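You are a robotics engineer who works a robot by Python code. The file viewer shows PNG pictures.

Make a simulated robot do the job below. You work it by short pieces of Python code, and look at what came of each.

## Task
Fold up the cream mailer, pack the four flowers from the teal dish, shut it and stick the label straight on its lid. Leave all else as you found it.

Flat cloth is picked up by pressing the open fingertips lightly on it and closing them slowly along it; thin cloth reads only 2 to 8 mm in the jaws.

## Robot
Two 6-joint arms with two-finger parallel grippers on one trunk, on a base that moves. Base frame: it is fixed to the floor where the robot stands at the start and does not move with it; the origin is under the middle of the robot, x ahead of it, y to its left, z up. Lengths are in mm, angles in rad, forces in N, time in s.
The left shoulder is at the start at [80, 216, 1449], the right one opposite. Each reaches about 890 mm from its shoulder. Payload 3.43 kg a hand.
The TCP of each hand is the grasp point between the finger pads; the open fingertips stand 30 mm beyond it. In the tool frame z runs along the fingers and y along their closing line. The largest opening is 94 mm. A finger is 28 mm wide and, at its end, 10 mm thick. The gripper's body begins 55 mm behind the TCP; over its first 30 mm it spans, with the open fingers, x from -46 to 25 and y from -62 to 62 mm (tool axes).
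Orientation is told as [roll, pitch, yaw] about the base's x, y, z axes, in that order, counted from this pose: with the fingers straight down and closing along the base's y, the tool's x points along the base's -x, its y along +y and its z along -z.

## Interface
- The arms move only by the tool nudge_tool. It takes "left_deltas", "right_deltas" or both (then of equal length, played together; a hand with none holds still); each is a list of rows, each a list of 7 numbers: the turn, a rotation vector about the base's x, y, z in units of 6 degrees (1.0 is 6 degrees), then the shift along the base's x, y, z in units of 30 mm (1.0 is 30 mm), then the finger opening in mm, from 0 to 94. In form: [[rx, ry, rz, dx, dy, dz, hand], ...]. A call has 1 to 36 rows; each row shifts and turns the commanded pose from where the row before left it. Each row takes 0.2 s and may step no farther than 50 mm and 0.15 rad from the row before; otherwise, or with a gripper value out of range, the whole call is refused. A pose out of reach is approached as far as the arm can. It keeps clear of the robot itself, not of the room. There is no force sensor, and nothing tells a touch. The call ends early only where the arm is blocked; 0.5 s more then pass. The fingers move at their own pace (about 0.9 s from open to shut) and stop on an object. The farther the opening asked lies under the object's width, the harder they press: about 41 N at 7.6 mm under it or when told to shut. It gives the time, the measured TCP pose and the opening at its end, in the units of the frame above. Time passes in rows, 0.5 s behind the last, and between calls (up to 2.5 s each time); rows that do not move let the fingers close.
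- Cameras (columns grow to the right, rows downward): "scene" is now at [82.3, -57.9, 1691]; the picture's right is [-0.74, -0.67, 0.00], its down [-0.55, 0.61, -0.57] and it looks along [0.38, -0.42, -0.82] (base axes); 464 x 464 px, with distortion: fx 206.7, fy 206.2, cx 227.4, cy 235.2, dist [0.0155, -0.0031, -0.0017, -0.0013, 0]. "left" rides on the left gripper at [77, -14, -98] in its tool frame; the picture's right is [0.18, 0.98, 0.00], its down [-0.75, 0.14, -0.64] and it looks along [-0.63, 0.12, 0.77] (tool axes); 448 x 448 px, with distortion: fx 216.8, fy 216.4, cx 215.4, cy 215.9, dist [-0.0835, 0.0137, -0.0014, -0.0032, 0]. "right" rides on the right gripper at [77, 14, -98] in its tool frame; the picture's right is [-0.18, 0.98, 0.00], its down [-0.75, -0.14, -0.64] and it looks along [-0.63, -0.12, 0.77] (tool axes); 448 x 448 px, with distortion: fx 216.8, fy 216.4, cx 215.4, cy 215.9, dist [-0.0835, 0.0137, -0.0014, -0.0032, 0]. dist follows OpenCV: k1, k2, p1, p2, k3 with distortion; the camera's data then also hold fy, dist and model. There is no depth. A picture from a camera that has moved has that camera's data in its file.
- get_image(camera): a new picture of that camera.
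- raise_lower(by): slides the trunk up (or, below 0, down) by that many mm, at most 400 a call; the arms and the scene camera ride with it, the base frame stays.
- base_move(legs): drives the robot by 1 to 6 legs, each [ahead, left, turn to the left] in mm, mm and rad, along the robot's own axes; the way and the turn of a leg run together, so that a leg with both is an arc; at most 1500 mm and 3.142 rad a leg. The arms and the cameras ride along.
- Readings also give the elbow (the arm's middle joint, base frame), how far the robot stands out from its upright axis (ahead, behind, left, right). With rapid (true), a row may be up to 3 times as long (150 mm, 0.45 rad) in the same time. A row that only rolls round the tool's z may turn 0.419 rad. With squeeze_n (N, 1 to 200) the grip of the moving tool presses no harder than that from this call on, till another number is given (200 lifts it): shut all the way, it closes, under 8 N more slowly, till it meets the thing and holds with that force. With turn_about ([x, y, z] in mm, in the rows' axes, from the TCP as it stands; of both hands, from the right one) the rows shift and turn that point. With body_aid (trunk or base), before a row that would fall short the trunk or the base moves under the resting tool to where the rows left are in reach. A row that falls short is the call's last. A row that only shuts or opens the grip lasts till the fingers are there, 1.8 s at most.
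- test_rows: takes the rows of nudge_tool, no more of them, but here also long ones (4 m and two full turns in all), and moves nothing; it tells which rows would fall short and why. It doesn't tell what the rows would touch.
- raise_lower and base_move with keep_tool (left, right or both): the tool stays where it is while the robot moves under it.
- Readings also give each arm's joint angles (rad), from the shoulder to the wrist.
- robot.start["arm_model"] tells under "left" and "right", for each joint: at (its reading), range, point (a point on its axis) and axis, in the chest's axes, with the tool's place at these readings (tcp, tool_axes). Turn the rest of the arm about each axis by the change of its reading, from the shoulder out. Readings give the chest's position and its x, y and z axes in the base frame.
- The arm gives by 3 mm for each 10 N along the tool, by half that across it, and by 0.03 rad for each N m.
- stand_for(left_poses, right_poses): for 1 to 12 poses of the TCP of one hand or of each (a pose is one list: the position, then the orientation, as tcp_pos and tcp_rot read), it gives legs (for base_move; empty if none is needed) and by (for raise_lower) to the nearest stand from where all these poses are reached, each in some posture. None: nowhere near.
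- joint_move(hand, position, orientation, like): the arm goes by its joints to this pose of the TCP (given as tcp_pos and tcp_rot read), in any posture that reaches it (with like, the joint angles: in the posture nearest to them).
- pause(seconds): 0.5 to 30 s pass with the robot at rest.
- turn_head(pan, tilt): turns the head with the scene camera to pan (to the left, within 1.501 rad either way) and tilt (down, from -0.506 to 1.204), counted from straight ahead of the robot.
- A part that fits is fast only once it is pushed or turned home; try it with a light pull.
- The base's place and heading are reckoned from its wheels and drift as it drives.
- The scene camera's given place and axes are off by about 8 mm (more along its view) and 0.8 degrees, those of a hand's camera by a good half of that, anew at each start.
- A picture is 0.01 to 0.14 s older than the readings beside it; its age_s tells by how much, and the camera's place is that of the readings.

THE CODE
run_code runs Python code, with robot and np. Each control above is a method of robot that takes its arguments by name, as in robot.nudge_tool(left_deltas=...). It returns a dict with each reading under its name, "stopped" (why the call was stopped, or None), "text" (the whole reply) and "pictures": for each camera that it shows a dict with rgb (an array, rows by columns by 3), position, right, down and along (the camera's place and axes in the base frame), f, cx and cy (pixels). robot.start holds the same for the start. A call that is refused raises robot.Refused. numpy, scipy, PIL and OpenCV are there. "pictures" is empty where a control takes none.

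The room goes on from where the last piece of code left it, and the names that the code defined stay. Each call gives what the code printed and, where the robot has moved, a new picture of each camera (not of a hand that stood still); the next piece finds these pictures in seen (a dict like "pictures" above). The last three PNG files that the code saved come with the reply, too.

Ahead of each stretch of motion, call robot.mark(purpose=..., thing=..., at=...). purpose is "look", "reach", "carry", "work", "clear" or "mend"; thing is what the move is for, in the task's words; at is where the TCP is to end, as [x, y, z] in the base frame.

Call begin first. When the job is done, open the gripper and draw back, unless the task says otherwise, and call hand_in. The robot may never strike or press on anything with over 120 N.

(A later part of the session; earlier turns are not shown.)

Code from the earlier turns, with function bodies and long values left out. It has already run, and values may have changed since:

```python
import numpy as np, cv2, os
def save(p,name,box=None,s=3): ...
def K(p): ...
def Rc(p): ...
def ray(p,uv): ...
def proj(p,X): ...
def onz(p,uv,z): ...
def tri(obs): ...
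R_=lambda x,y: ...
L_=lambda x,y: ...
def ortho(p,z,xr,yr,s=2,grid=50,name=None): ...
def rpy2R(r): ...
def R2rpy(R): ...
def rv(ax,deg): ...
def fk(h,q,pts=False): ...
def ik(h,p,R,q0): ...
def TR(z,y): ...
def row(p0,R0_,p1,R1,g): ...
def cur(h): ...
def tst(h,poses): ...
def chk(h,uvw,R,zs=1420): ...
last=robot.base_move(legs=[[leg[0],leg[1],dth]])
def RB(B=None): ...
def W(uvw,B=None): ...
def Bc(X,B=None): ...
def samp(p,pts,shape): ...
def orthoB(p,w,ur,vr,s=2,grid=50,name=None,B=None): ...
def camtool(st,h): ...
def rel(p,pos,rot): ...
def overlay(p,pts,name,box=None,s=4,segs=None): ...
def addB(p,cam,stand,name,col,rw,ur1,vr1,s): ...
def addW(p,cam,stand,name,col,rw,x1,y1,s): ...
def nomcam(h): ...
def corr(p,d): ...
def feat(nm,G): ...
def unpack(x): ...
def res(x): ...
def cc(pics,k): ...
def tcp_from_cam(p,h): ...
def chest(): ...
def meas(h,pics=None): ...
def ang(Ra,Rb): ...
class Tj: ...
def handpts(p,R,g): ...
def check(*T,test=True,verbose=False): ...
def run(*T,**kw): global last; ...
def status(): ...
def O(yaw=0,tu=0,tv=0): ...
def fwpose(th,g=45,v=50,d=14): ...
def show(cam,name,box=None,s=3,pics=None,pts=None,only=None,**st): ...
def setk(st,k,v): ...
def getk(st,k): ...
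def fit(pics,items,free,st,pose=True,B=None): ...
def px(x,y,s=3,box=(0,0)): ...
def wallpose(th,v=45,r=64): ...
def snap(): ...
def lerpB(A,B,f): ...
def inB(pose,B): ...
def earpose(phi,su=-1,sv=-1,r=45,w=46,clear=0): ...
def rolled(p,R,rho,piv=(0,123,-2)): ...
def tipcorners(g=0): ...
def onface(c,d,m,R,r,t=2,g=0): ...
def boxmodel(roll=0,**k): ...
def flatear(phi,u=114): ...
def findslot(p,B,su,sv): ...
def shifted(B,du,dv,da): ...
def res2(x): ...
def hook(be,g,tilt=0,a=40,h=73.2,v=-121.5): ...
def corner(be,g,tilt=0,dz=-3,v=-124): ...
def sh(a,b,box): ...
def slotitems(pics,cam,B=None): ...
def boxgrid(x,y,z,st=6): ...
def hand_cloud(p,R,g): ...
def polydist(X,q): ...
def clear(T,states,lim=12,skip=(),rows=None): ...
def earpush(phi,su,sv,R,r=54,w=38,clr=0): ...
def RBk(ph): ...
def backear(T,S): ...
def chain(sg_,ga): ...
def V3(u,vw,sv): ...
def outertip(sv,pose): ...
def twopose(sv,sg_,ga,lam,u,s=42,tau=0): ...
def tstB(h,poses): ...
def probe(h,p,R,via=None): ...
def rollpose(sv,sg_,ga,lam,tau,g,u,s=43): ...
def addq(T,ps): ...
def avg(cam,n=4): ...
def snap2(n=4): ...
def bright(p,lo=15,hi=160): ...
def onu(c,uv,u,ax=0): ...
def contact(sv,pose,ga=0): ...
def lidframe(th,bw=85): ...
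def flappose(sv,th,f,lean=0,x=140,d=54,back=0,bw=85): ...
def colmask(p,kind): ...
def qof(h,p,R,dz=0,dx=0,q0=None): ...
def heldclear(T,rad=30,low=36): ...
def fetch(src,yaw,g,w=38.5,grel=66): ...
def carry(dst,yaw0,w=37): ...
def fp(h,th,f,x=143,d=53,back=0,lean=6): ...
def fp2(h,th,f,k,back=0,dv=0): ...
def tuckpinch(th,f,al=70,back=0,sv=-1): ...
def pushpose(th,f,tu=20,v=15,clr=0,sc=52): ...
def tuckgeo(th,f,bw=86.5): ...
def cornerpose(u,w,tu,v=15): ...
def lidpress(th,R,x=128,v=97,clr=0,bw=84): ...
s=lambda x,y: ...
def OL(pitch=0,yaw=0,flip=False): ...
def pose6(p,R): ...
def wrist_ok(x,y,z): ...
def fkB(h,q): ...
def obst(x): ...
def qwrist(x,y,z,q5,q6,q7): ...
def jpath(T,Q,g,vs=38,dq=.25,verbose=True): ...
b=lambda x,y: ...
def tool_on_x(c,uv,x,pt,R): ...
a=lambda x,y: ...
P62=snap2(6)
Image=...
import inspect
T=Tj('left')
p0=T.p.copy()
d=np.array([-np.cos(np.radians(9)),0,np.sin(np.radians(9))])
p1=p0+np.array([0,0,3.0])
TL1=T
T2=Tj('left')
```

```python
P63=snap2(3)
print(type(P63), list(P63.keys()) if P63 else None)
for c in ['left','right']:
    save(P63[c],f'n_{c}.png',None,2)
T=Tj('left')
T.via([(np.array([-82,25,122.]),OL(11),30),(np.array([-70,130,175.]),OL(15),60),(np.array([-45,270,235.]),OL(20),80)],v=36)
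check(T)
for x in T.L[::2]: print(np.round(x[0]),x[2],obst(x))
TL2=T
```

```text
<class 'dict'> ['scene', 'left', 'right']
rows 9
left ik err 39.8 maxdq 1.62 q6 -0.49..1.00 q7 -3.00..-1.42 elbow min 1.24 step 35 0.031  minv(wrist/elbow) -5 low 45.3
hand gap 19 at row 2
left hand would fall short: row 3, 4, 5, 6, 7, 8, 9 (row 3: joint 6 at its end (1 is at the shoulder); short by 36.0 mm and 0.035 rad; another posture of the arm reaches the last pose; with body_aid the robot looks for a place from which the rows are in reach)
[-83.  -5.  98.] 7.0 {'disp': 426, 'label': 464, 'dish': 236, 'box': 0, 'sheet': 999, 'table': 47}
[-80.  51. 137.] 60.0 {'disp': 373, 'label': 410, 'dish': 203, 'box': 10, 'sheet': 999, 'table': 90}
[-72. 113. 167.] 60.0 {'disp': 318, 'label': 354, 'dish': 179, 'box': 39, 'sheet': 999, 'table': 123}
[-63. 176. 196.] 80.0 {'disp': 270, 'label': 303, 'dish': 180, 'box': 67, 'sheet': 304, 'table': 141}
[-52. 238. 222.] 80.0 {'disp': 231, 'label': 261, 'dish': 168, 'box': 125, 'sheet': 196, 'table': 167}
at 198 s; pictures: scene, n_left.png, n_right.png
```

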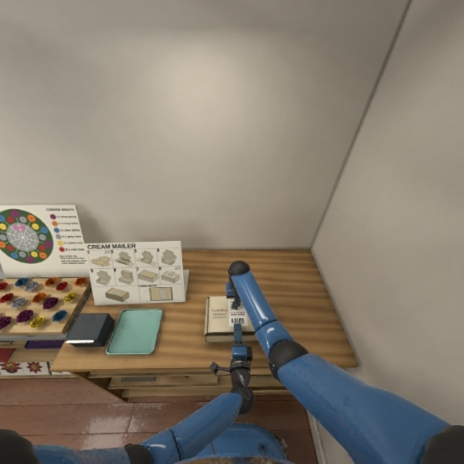

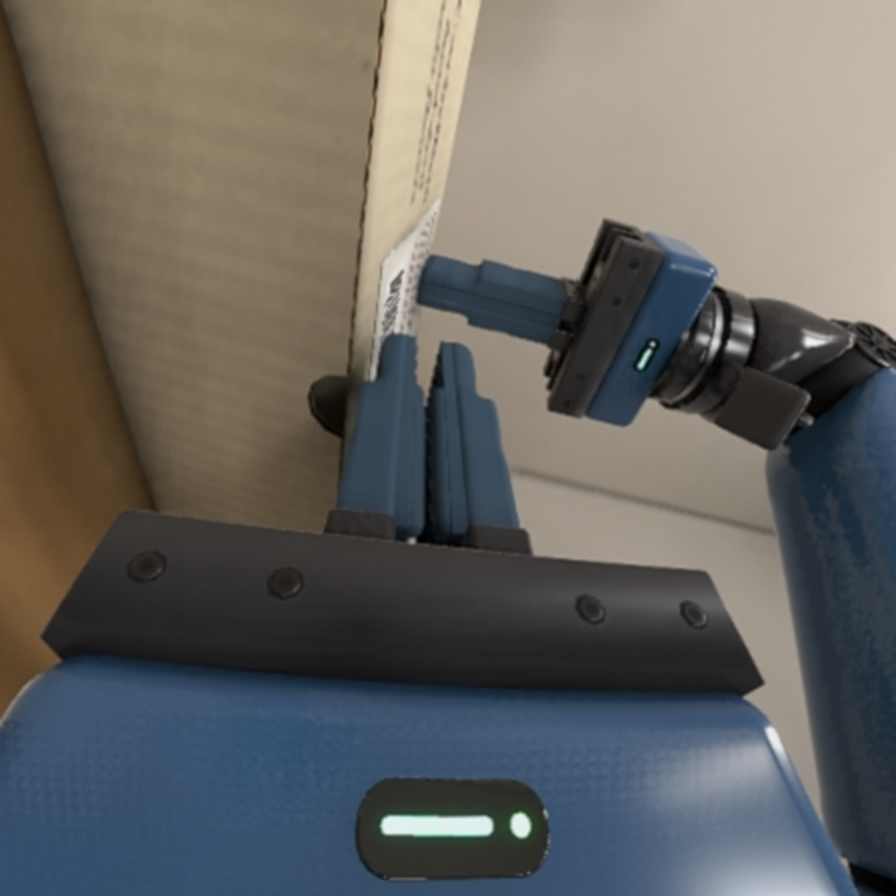

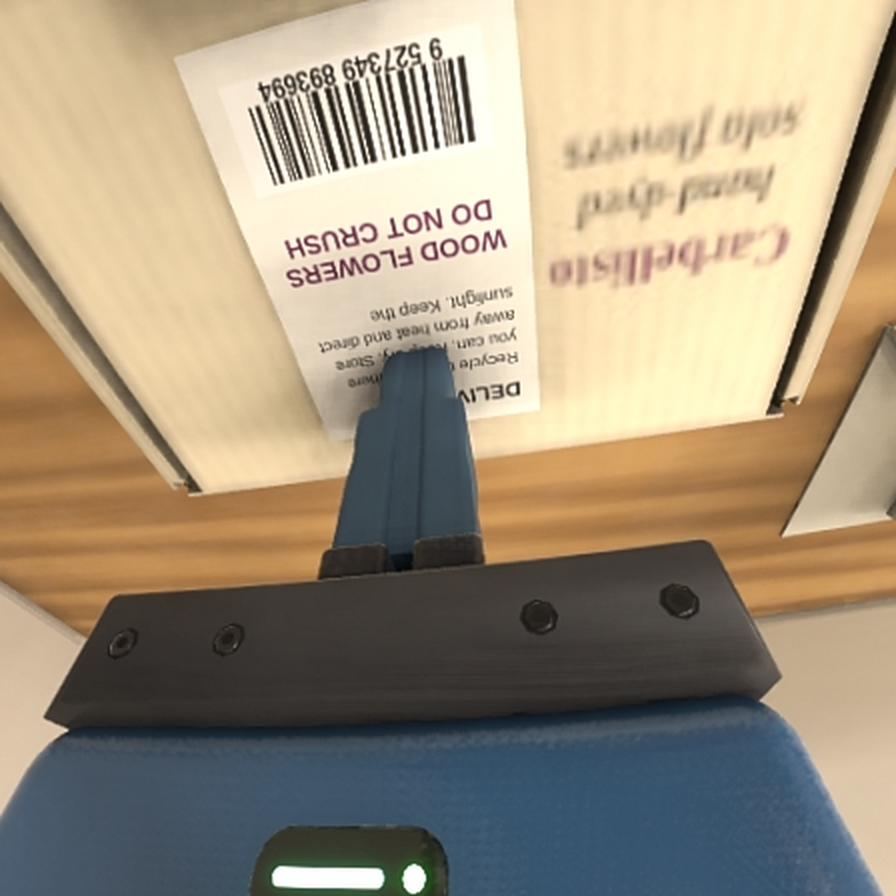

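```python
from scipy.spatial.transform import Rotation as Rot
def OLr(p,y,r):
    R=OL(p,y)
    return R@Rot.from_rotvec([0,0,np.radians(r)]).as_matrix()
print(np.round(qof('left',np.array([-83,-5,98.]),OL(9))[0] if isinstance(qof('left',np.array([-83,-5,98.]),OL(9)),tuple) else qof('left',np.array([-83,-5,98.]),OL(9)),2))
for (pp,yy,rr) in [(9,0,0),(5,0,0),(5,-15,0),(5,15,0),(9,0,25),(9,0,-25),(9,-20,25),(9,-20,-25)]:
    print('---',pp,yy,rr)
    T=Tj('left')
    T.via([(np.array([-84,30,112.]),OLr(9+(pp-9)*.2,yy*.1,rr*.1),20),(np.array([-72,140,150.]),OLr(9+(pp-9)*.6,yy*.5,rr*.5),60),(np.array([-45,260,200.]),OLr(pp,yy,rr),80)],v=36)
    check(T)
```

```text
[-1.   -0.05  0.    1.24  1.51  1.   -2.79]
--- 9 0 0
rows 8
left ik err 2.6 maxdq 0.73 q6 -0.08..1.00 q7 -3.00..-2.29 elbow min 1.24 step 36 0.000  minv(wrist/elbow) -5 low 45.3
hand gap 37 at row 2
left hand would fall short: row 8 (row 8: joint 6 at its end (1 is at the shoulder); short by 24.0 mm and 0.017 rad; another posture of the arm reaches the last pose; with body_aid the robot looks for a place from which the rows are in reach)
--- 5 0 0
rows 8
left ik err 0.0 maxdq 1.64 q6 0.08..1.00 q7 -2.84..-0.83 elbow min 1.24 step 36 0.013  minv(wrist/elbow) -5 low 45.3
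hand gap 37 at row 2
left hand would fall short: row 8 (row 8: the arm can't take that pose from this posture; short by 9.0 mm and 0.0 rad; another posture of the arm reaches the last pose; with body_aid the robot looks for a place from which the rows are in reach)
--- 5 -15 0
rows 8
left ik err 0.0 maxdq 1.48 q6 0.16..1.00 q7 -2.82..-0.10 elbow min 1.24 step 36 0.036  minv(wrist/elbow) -5 low 45.3
hand gap 36 at row 2
every row is in reach
--- 5 15 0
rows 8
left ik err 0.9 maxdq 0.13 q6 0.47..1.00 q7 -3.00..-2.79 elbow min 1.24 step 36 0.036  minv(wrist/elbow) -5 low 45.3
hand gap 37 at row 2
every row is in reach
--- 9 0 25
rows 8
left ik err 10.4 maxdq 0.35 q6 -0.08..1.00 q7 -3.00..-2.73 elbow min 1.24 step 36 0.059  minv(wrist/elbow) -5 low 45.3
hand gap 36 at row 2
left hand would fall short: row 3, 4, 5, 6 (row 3: joint 6 at its end (1 is at the shoulder); short by 11.0 mm and 0.017 rad; another posture of the arm reaches the last pose; with body_aid the robot looks for a place from which the rows are in reach)
--- 9 0 -25
rows 8
left ik err 0.0 maxdq 0.97 q6 -0.08..1.00 q7 -2.82..-1.86 elbow min 1.24 step 36 0.059  minv(wrist/elbow) -5 low 45.3
hand gap 39 at row 2
left hand would fall short: row 8 (row 8: joint 6 at its end (1 is at the shoulder); short by 19.0 mm and 0.035 rad; another posture of the arm reaches the last pose; with body_aid the robot looks for a place from which the rows are in reach)
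--- 9 -20 25
rows 8
left ik err 0.0 maxdq 1.88 q6 0.09..1.00 q7 -2.99..-0.37 elbow min 1.24 step 36 0.081  minv(wrist/elbow) -5 low 45.3
hand gap 35 at row 2
left hand would fall short: row 6, 7, 8 (row 6: the arm can't take that pose from this posture; short by 33.0 mm and 0.07 rad; another posture of the arm reaches the last pose; with body_aid the robot looks for a place from which the rows are in reach)
--- 9 -20 -25
rows 8
left ik err 0.0 maxdq 1.15 q6 -0.71..1.00 q7 -2.96..-1.82 elbow min 1.24 step 36 0.070  minv(wrist/elbow) -5 low 45.3
hand gap 38 at row 2
left hand would fall short: row 6, 7, 8 (row 6: the arm can't take that pose from this posture; short by 33.0 mm and 0.07 rad; another posture of the arm reaches the last pose; with body_aid the robot looks for a place from which the rows are in reach)
at 198 s; pictures: scene
```

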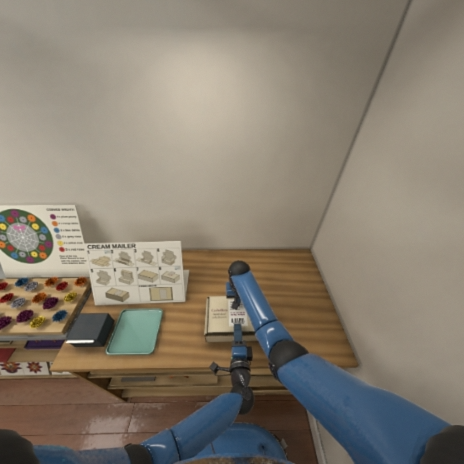

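```python
cands={}
for (pp,yy,rr,end) in [(0,10,-10,[-45,275,190]),(0,5,-10,[-45,275,190]),(-3,0,-5,[-45,275,190]),(2,12,-12,[-45,280,200])]:
    print('---',pp,yy,rr)
    T=Tj('left')
    T.via([(np.array([-84,32,114.]),OLr(9+(pp-9)*.15,yy*.1,rr*.1),7),(np.array([-74,140,155.]),OLr(9+(pp-9)*.6,yy*.5,rr*.5),40),(np.array(end,float),OLr(pp,yy,rr),80)],v=36)
    check(T)
    print([(int(x[0][1]),x[2],obst(x)['box'],obst(x)['dish'],obst(x)['sheet'],obst(x)['disp']) for x in T.L])
    cands[(pp,yy,rr)]=T
```

```text
--- 0 10 -10
rows 9
left ik err 0.0 maxdq 0.22 q6 0.32..1.00 q7 -2.80..-2.18 elbow min 1.24 step 33 0.036  minv(wrist/elbow) -5 low 45.3
hand gap 41 at row 2
every row is in reach
[(-4, 7.0, 0, 236, 999, 426), (25, 7.0, 11, 213, 999, 398), (56, 40.0, 7, 191, 999, 371), (86, 40.0, 19, 171, 999, 343), (117, 40.0, 31, 153, 999, 316), (149, 80.0, 24, 138, 291, 289), (180, 80.0, 44, 128, 288, 262), (211, 80.0, 52, 123, 174, 235), (243, 80.0, 74, 123, 168, 207), (275, 80.0, 100, 120, 161, 180)]
--- 0 5 -10
rows 9
left ik err 0.0 maxdq 0.50 q6 0.23..1.00 q7 -2.80..-1.61 elbow min 1.24 step 33 0.031  minv(wrist/elbow) -5 low 45.3
hand gap 41 at row 2
every row is in reach
[(-4, 7.0, 0, 236, 999, 426), (25, 7.0, 11, 212, 999, 397), (56, 40.0, 7, 190, 999, 369), (86, 40.0, 19, 169, 999, 341), (117, 40.0, 31, 150, 303, 312), (149, 80.0, 24, 135, 287, 284), (180, 80.0, 47, 125, 284, 256), (211, 80.0, 56, 121, 174, 227), (243, 80.0, 77, 123, 169, 199), (275, 80.0, 104, 118, 162, 172)]
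--- -3 0 -5
rows 9
left ik err 0.0 maxdq 0.51 q6 0.31..1.00 q7 -2.80..-1.10 elbow min 1.24 step 33 0.029  minv(wrist/elbow) -5 low 45.3
hand gap 41 at row 2
every row is in reach
[(-4, 7.0, 0, 236, 999, 426), (25, 7.0, 11, 211, 999, 396), (56, 40.0, 8, 188, 999, 367), (86, 40.0, 20, 166, 999, 337), (117, 40.0, 31, 147, 285, 307), (149, 80.0, 23, 132, 282, 277), (180, 80.0, 45, 123, 278, 248), (211, 80.0, 57, 122, 172, 218), (243, 80.0, 81, 119, 167, 190), (275, 80.0, 109, 113, 160, 161)]
--- 2 12 -12
rows 9
left ik err 0.0 maxdq 0.15 q6 0.30..1.00 q7 -2.81..-2.45 elbow min 1.24 step 34 0.040  minv(wrist/elbow) -5 low 45.3
hand gap 42 at row 2
every row is in reach
[(-4, 7.0, 0, 236, 999, 426), (26, 7.0, 12, 213, 999, 398), (57, 40.0, 8, 191, 999, 370), (89, 40.0, 20, 171, 999, 343), (121, 40.0, 32, 153, 314, 316), (152, 80.0, 26, 140, 293, 289), (184, 80.0, 48, 131, 290, 262), (216, 80.0, 59, 128, 177, 236), (248, 80.0, 82, 131, 171, 210), (280, 80.0, 109, 131, 166, 186)]
at 198 s; pictures: scene
```

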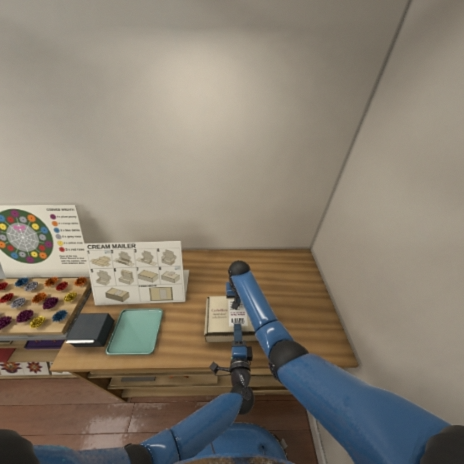

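```python
pp,yy,rr,end=(2,12,-12,[-45,280,200])
TL=Tj('left')
TL.via([(np.array([-84,32,116.]),OLr(9+(pp-9)*.15,yy*.1,rr*.1),7),(np.array([-74,140,158.]),OLr(9+(pp-9)*.6,yy*.5,rr*.5),7),(np.array(end,float),OLr(pp,yy,rr),80)],v=36)
check(TL)
print([(int(x[0][1]),x[2],obst(x)['box']) for x in TL.L])
robot.mark(purpose='clear',thing='label: left hand draws clear of the mailer',at=W(TL.p).tolist())
run(TL)
TR=Tj('right')
def dab(T,u,wc):
    u0=T.p[0]
    T.add(np.array([u0,-11,110.5]))
    T.add(np.array([u0+(u-u0)*0.25,-11,116.]))
    T.add(np.array([u0+(u-u0)*0.85,-11,116.]))
    T.add(np.array([u,-11,110.]))
    T.add(np.array([u,-11,105.]))
    T.add(np.array([u,-11,wc]))
    T.wait(1)
dab(TR,19,102.5)
check(TR)
robot.mark(purpose='work',thing='label: press it down along its middle',at=W(TR.p).tolist())
run(TR)
```

```text
rows 9
left ik err 0.0 maxdq 0.15 q6 0.30..1.00 q7 -2.81..-2.45 elbow min 1.24 step 34 0.040  minv(wrist/elbow) -5 low 45.3
hand gap 54 at row 2
every row is in reach
[(-4, 7.0, 0), (25, 7.0, 13), (56, 7.0, 26), (88, 7.0, 39), (120, 7.0, 48), (151, 80.0, 29), (183, 80.0, 50), (215, 80.0, 60), (247, 80.0, 82), (280, 80.0, 109)]
t 200.5 chest z 1448.4
left at [-49.3 279.8 200.3] dev [-4.3 -0.2  0.3] rot dev [-0.    -0.001 -0.003] open 80.5
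right at [ 45.9 -10.7 107.9] dev [0.4 0.3 5.4] rot dev [-0.    -0.008 -0.002] open 0.2
rows 7
right ik err 0.0 maxdq 0.08 q6 -1.66..-1.57 q7 0.33..0.35 elbow min 1.07 step 16 0.000  minv(wrist/elbow) -120 low 72.5
hand gap 181 at row 6
every row is in reach
t 201.9 chest z 1448.6
left at [-48.9 278.6 200.7] dev [-3.9 -1.4  0.7] rot dev [ 0.002 -0.002 -0.001] open 80.5
right at [ 19.3 -11.2 106.9] dev [ 0.3 -0.2  4.4] rot dev [-0.    -0.006 -0.002] open 0.2
at 202 s; pictures: scene, right, left
```

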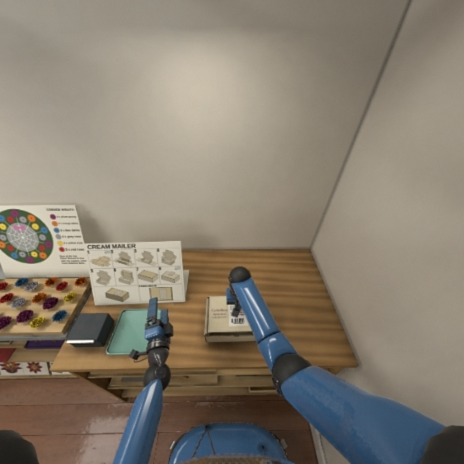

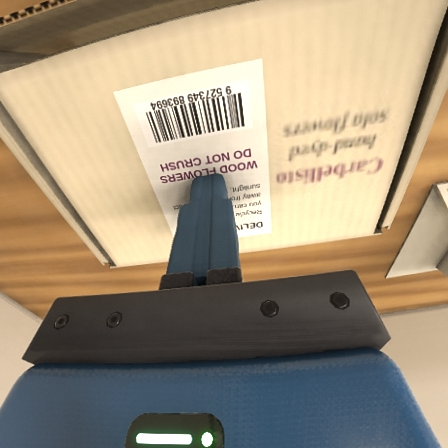

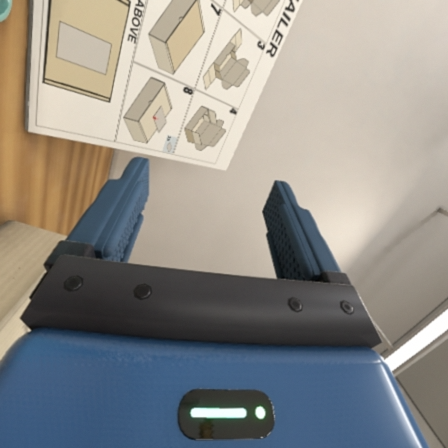

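```python
p=avg('left',8)
im=Image.fromarray(np.clip(p['rgb'],0,255).astype(np.uint8))
im.crop((10,0,310,190)).rotate(90,expand=True).resize((190*5,300*5),Image.LANCZOS).save('sheet_a.png')
im.crop((110,65,200,165)).rotate(105,expand=True,resample=Image.BICUBIC).resize((1100,1050),Image.LANCZOS).save('sheet_b.png')
```

```text
at 202 s; pictures: sheet_a.png, sheet_b.png
```

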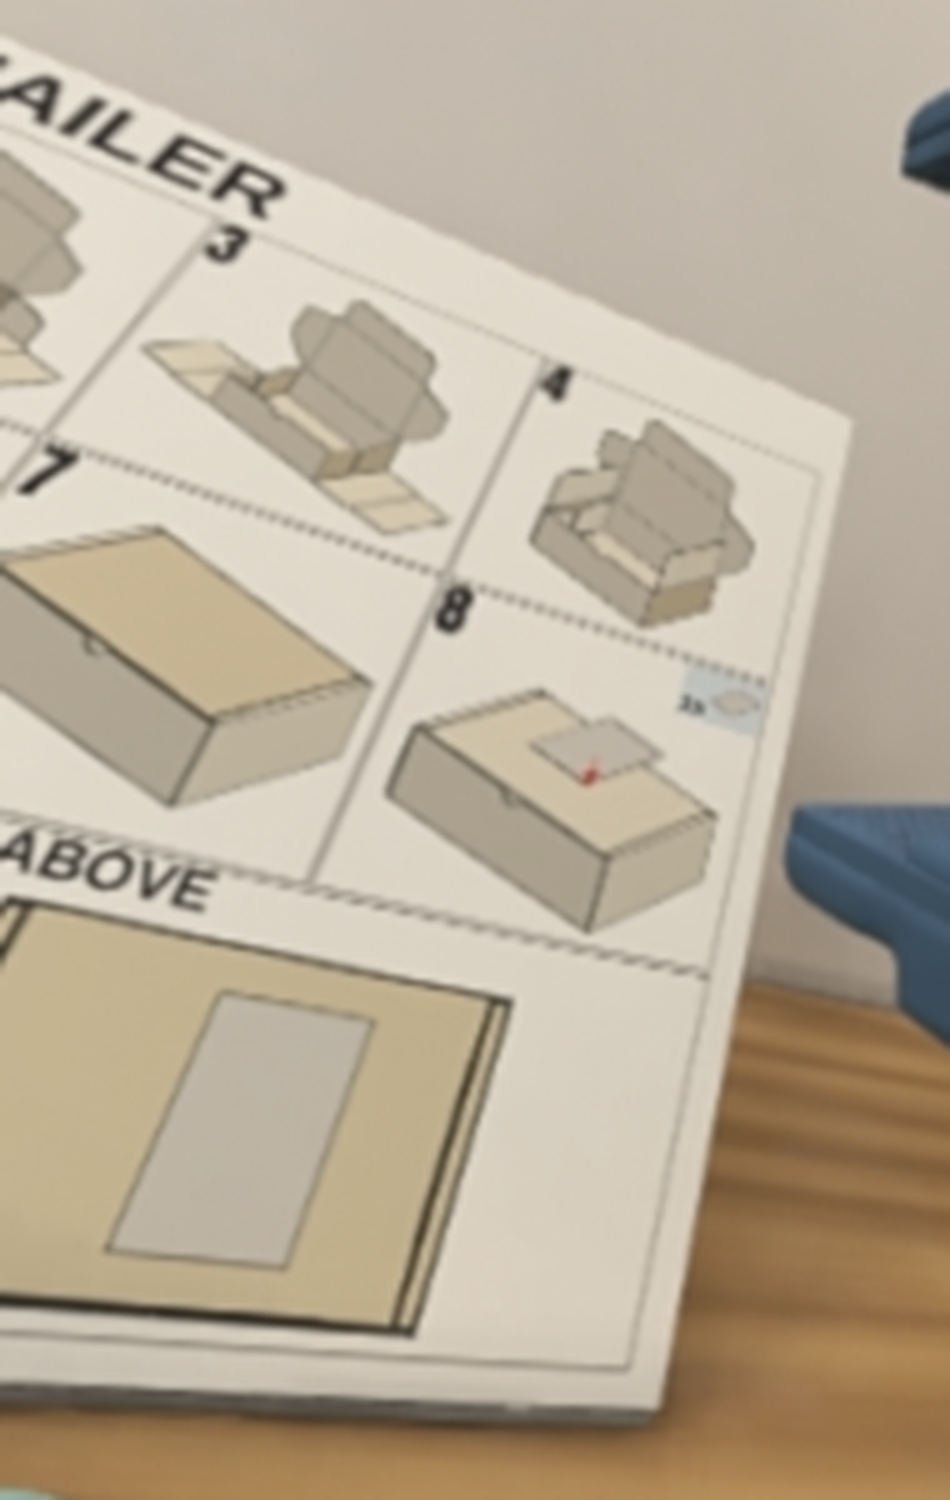

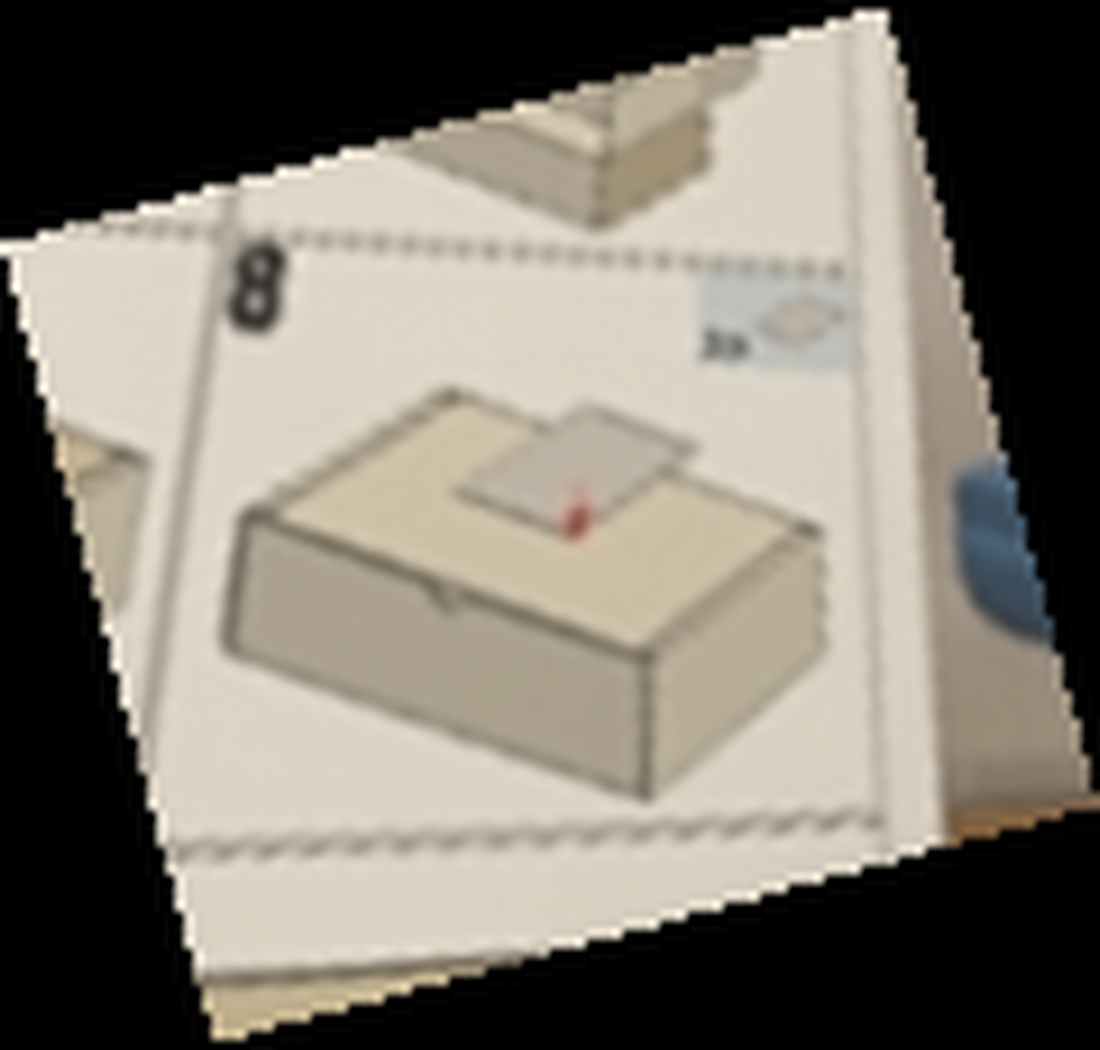

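```python
TR=Tj('right')
def dab(T,u,wc,up):
    u0=T.p[0]
    T.add(np.array([u0,-11,up-5.5]))
    T.add(np.array([u0+(u-u0)*0.25,-11,up]))
    T.add(np.array([u0+(u-u0)*0.85,-11,up]))
    T.add(np.array([u,-11,up-6]))
    T.add(np.array([u,-11,wc+2.5]))
    T.add(np.array([u,-11,wc]))
    T.wait(1)
dab(TR,-8,101.3,115)
dab(TR,-35,100.0,114)
check(TR)
robot.mark(purpose='work',thing='label: press it down to its near end',at=W(TR.p).tolist())
run(TR)
```

```text
rows 14
right ik err 0.0 maxdq 0.07 q6 -1.72..-1.62 q7 0.35..0.39 elbow min 1.20 step 16 0.000  minv(wrist/elbow) -133 low 70.0
hand gap 163 at row 13
every row is in reach
t 204.8 chest z 1448.6
left at [-49.2 278.6 200.8] dev [-4.2 -1.4  0.8] rot dev [ 0.002 -0.002 -0.001] open 80.5
right at [-35.1 -10.7 106.1] dev [-0.1  0.3  6.1] rot dev [-0.    -0.008 -0.002] open 0.2
at 205 s; pictures: scene, right
```

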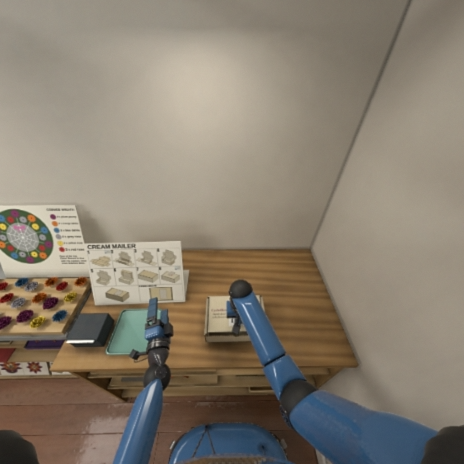

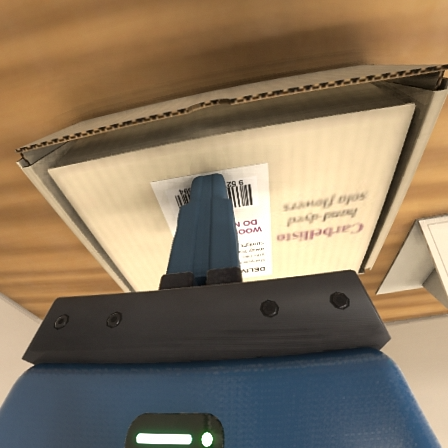

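```python
p=avg('right',8)
im=Image.fromarray(np.clip(p['rgb'],0,255).astype(np.uint8))
im.crop((0,40,448,300)).rotate(180).resize((448*3,260*3),Image.LANCZOS).save('front_a.png')
a=np.clip(p['rgb'].astype(float)/255,0,1)**0.55*255
Image.fromarray(a.astype(np.uint8)).crop((300,40,448,160)).rotate(180).resize((148*8,120*8),Image.LANCZOS).save('front_b.png')
Image.fromarray(a.astype(np.uint8)).crop((0,100,148,220)).rotate(180).resize((148*8,120*8),Image.LANCZOS).save('front_c.png')
```

```text
at 205 s; pictures: front_a.png, front_b.png, front_c.png
```

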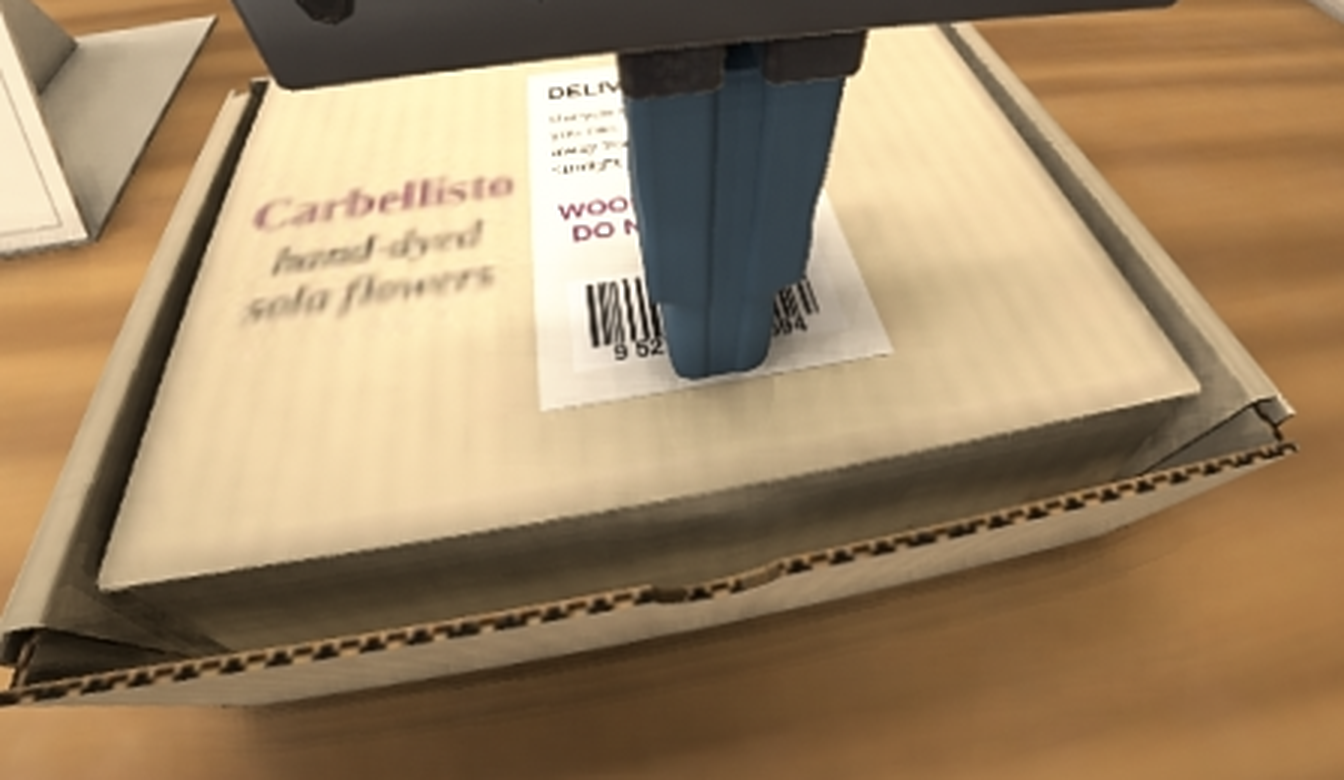

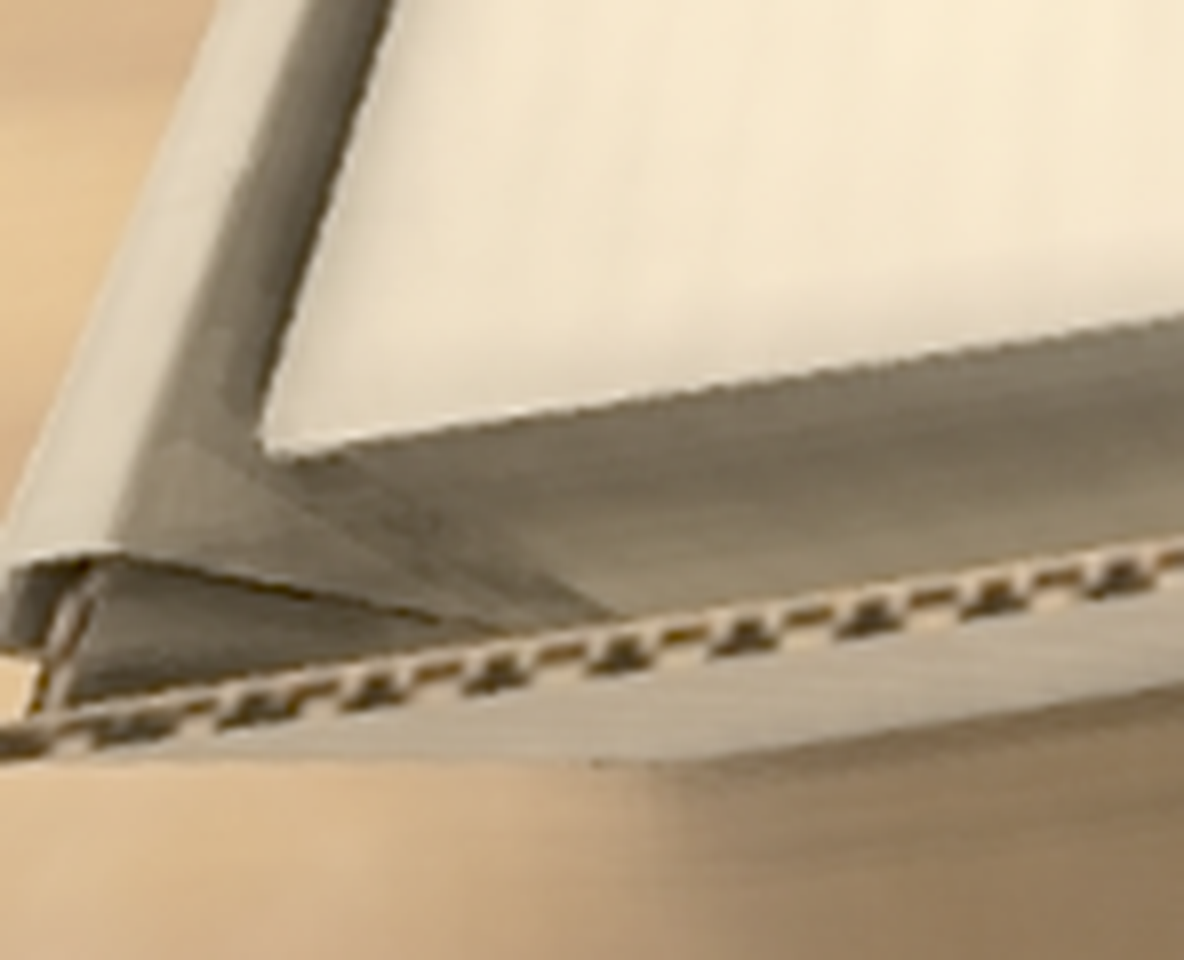

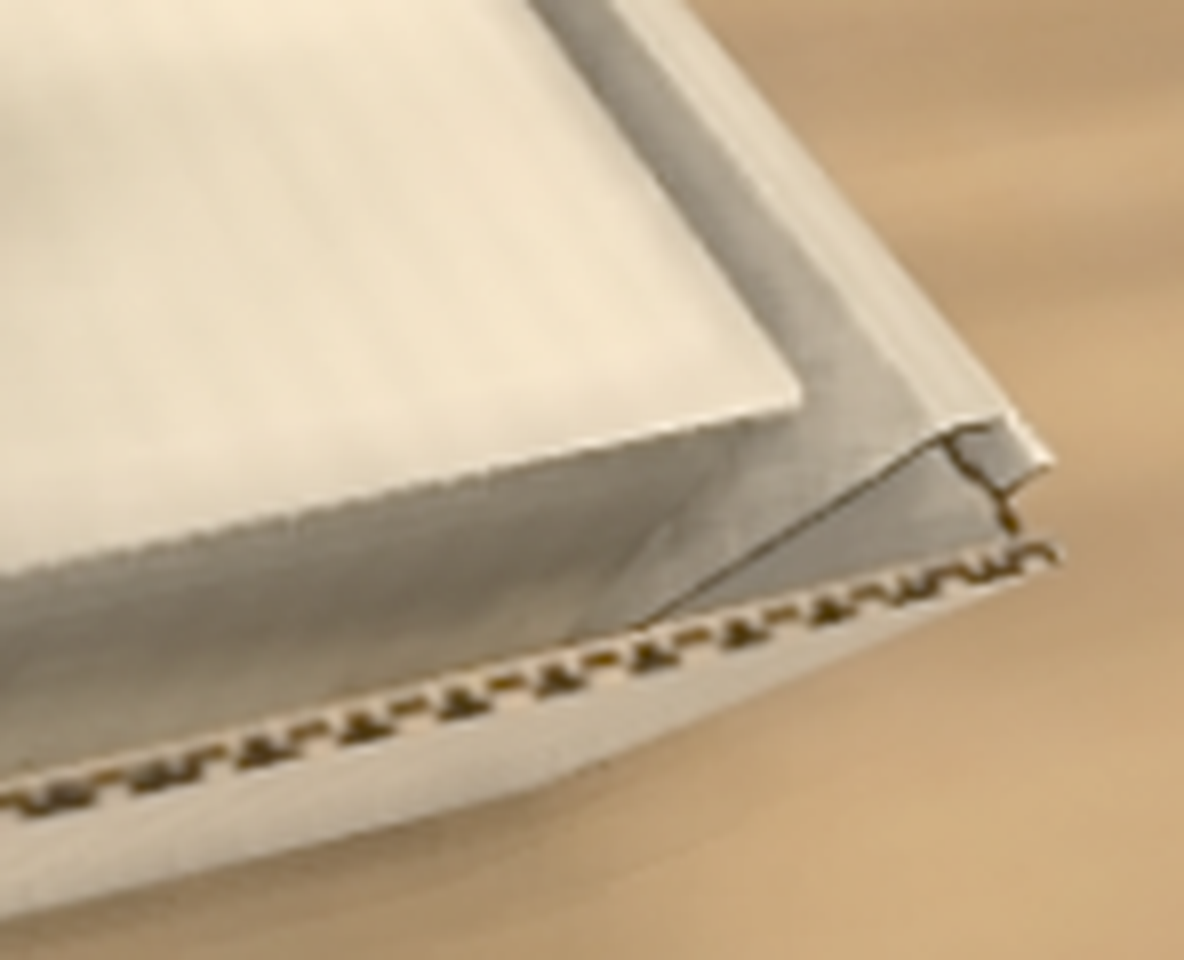

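```python
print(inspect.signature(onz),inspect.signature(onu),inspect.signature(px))
def fb(x,y): return (448-x/8-0.5,160-y/8-0.5)
def fc(x,y): return (148-x/8-0.5,220-y/8-0.5)
def fa(x,y): return (448-x/3-0.5,300-y/3-0.5)
z0=W([0,0,0])[2]
for n,uv,w in [('bottomL',fb(660,765),0),('bottomR',fc(545,785),0),('topR',fc(1055,550),78.5),('topL',fa(2,698),78.5),('top mid',fa(500,622),78.5),('lidL',fb(262,455),75),('lidR',fc(800,402),75),('spineL',fb(115,552),81.5),('spineR',fc(945,432),81.5)]:
    try:
        X=onz(p,uv,z0+w)
    except TypeError:
        X=onz(p,uv[0],uv[1],z0+w)
    print(n,np.round(Bc(X),1))
```

```text
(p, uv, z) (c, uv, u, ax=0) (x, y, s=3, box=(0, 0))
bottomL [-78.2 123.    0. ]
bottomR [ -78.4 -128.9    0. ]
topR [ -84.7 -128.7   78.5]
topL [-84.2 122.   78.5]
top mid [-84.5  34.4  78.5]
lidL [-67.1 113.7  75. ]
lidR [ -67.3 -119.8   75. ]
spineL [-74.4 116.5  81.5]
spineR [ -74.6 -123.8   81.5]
at 205 s; pictures: none, as the robot has not moved
```

```python
TR=Tj('right')
TR.add(np.array([-35,-11,109.]))
TR.add(np.array([-35,-12,124.]))
TR.via([(np.array([-38,-45,165.]),O(0,4),80),(np.array([-50,-190,225.]),O(0,14),80)],v=36)
check(TR)
print([(np.round(x[0]).tolist(),x[2]) for x in TR.L])
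```

```text
rows 8
right ik err 0.0 maxdq 0.15 q6 -1.90..-1.68 q7 -0.02..0.39 elbow min 1.43 step 39 0.046  minv(wrist/elbow) -190 low 70.0
hand gap 163 at row 0
every row is in reach
[([-35.0, -11.0, 100.0], 0.0), ([-35.0, -11.0, 109.0], 0.0), ([-35.0, -12.0, 124.0], 0.0), ([-37.0, -33.0, 153.0], 80.0), ([-39.0, -58.0, 174.0], 80.0), ([-42.0, -86.0, 192.0], 80.0), ([-44.0, -117.0, 207.0], 80.0), ([-47.0, -152.0, 219.0], 80.0), ([-50.0, -190.0, 225.0], 80.0)]
at 205 s; pictures: scene
```

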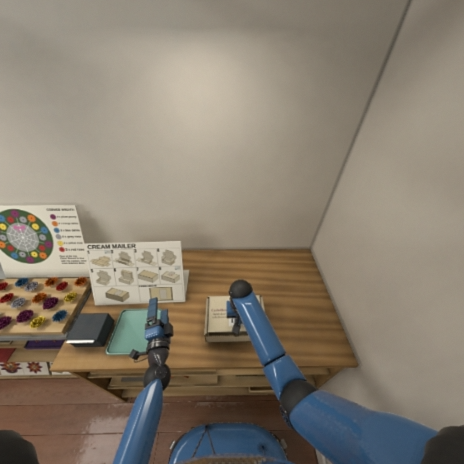

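```python
ps=P63['scene']
for uv in [(311,249),(358,366)]:
    print(np.round(Bc(onz(ps,uv,z0))))
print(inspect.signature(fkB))
print({k:v for k,v in last.items() if 'elbow' in k})
for k,v in last.items():
    if 'elbow' in k: print(k,np.round(Bc(np.array(v))))
q=qof('right',TR.p,TR.R); print(q)
r=fkB('right',q[0] if isinstance(q,tuple) else q); print(r)
```

```text
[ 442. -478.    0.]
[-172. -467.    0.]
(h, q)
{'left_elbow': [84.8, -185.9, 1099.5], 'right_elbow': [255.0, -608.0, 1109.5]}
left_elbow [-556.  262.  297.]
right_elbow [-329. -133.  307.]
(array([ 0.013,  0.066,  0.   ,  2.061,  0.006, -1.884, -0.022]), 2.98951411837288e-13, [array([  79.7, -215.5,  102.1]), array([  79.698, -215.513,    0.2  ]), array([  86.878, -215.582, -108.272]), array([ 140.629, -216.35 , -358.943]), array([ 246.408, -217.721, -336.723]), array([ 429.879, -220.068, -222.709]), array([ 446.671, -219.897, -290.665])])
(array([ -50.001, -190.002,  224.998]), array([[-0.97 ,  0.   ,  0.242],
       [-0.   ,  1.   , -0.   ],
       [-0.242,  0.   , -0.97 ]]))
at 205 s; pictures: none, as the robot has not moved
```

```python
robot.mark(purpose='clear',thing='mailer with its label: right hand draws clear',at=W(TR.p).tolist())
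run(TR)
P64=snap2(8)
def up(p,box,s,name,rot=0):
    im=Image.fromarray(np.clip(p['rgb'],0,255).astype(np.uint8)).crop(box).rotate(rot)
    im.resize((im.width*s,im.height*s),Image.LANCZOS).save(name)
up(P64['scene'],(40,220,320,380),5,'f_scene.png')
up(P64['right'],(0,0,448,448),3,'f_right.png',180)
```

```text
t 207.0 chest z 1449.0
left at [-47.4 280.1 200.1] dev [-2.4  0.1  0.1] rot dev [ 0.001 -0.001 -0.001] open 80.5
right at [ -48.6 -188.8  227. ] dev [1.4 1.2 2. ] rot dev [-0.002  0.002  0.002] open 80.0
at 207 s; pictures: scene, right, f_scene.png, f_right.png
```

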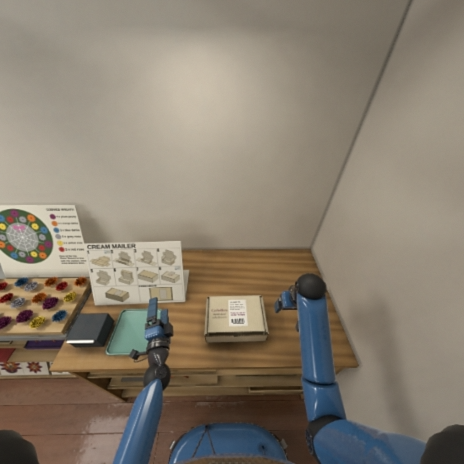

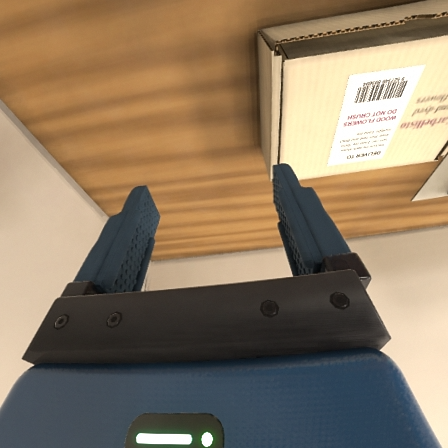

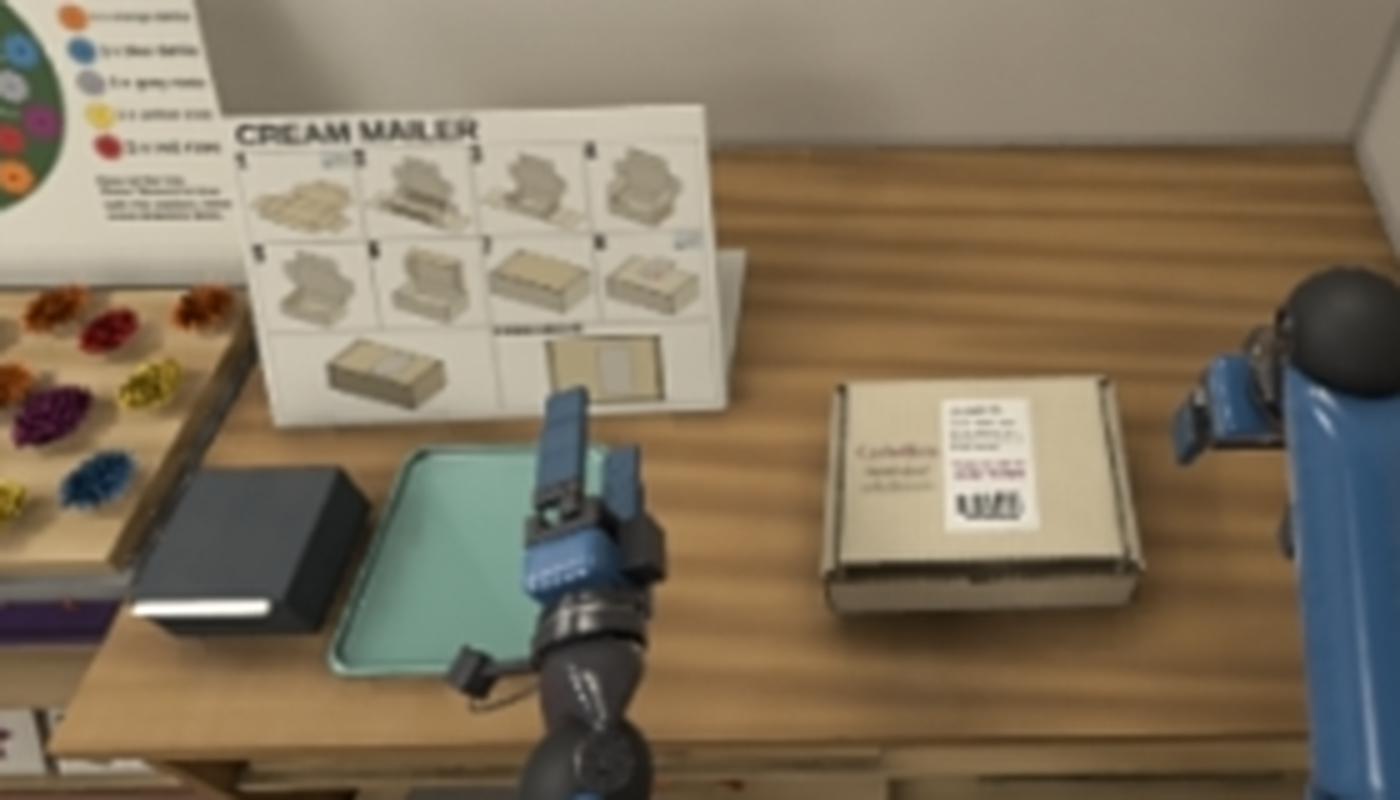

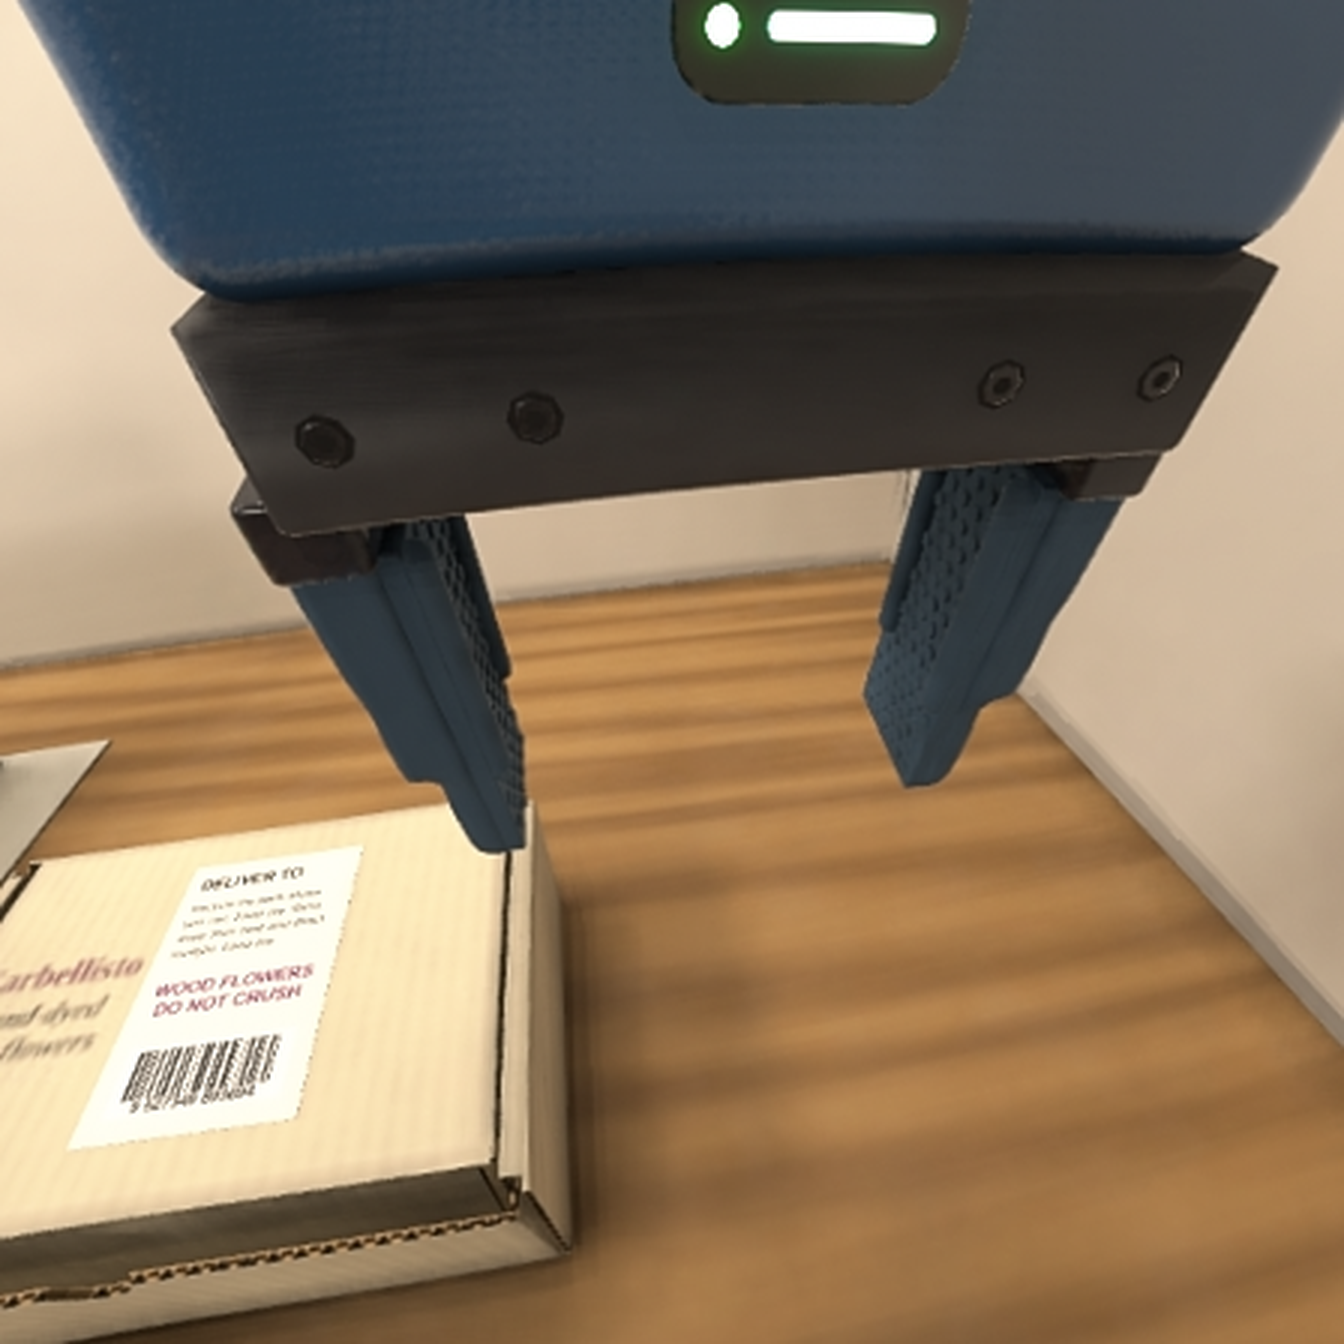

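```python
def fr(x,y): return (448-x/3-0.5,448-y/3-0.5)
p=P64['right']
def onlid(uv):
    w=77
    for _ in range(4):
        X=Bc(onz(p,uv,z0+w)); w=75.5+(X[0]+71)/155*3.5
    return X
L={n:onlid(fr(*xy)) for n,xy in dict(fl=(200,866),fr=(363,847),nr=(298,1118),nl=(67,1151),lidnr=(494,1163),lidn=(2,1236),lidr=(505,860),lidbl=(38,862),lidb=(440,804)).items()}
for n in L: print(n,np.round(L[n],1))
ang=lambda a,b: np.degrees(np.arctan2(*(L[b]-L[a])[[1,0]]))
print('label long',ang('nl','fl'),ang('nr','fr'),'lid side',ang('lidnr','lidr'))
print('label short',ang('nr','nl'),ang('fr','fl'),'lid front/back',ang('lidnr','lidn'),ang('lidb','lidbl'))
robot.pause(seconds=3)
P65=snap2(8)
import cv2
a=cv2.cvtColor(np.clip(P64['right']['rgb'],0,255).astype(np.uint8),cv2.COLOR_RGB2GRAY)
b=cv2.cvtColor(np.clip(P65['right']['rgb'],0,255).astype(np.uint8),cv2.COLOR_RGB2GRAY)
fl=cv2.calcOpticalFlowFarneback(a,b,None,0.5,3,15,3,5,1.2,0)
for n,(x,y) in dict(label=(378,90),seam=(330,40),corner=(278,50),finger=(282,172)).items(): print(n,np.round(fl[y-4:y+5,x-4:x+5].mean((0,1)),2))
up(P65['right'],(240,0,448,200),6,'f_right2.png',180)
```

```text
fl [75.1 33.1 78.8]
fr [ 72.2 -45.5  78.7]
nr [-45.4 -46.8  76.1]
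nl [-45.3  32.4  76.1]
lidnr [ -68.6 -113.9   75.6]
lidn [-67.3  40.4  75.6]
lidr [  51.7 -113.1   78.3]
lidbl [ 93.1 123.7  79.2]
lidb [ 93.1 -79.1  79.2]
label long 0.3445619290367937 0.6270083467192087 lid side 0.3543028085867681
label short 89.93543063513006 87.91126002478295 lid front/back 89.51437691990526 90.0011229262483
label [0.15 0.2 ]
seam [0.08 0.2 ]
corner [-0.06  0.16]
finger [0.   0.02]
at 210 s; pictures: scene, f_right2.png
```

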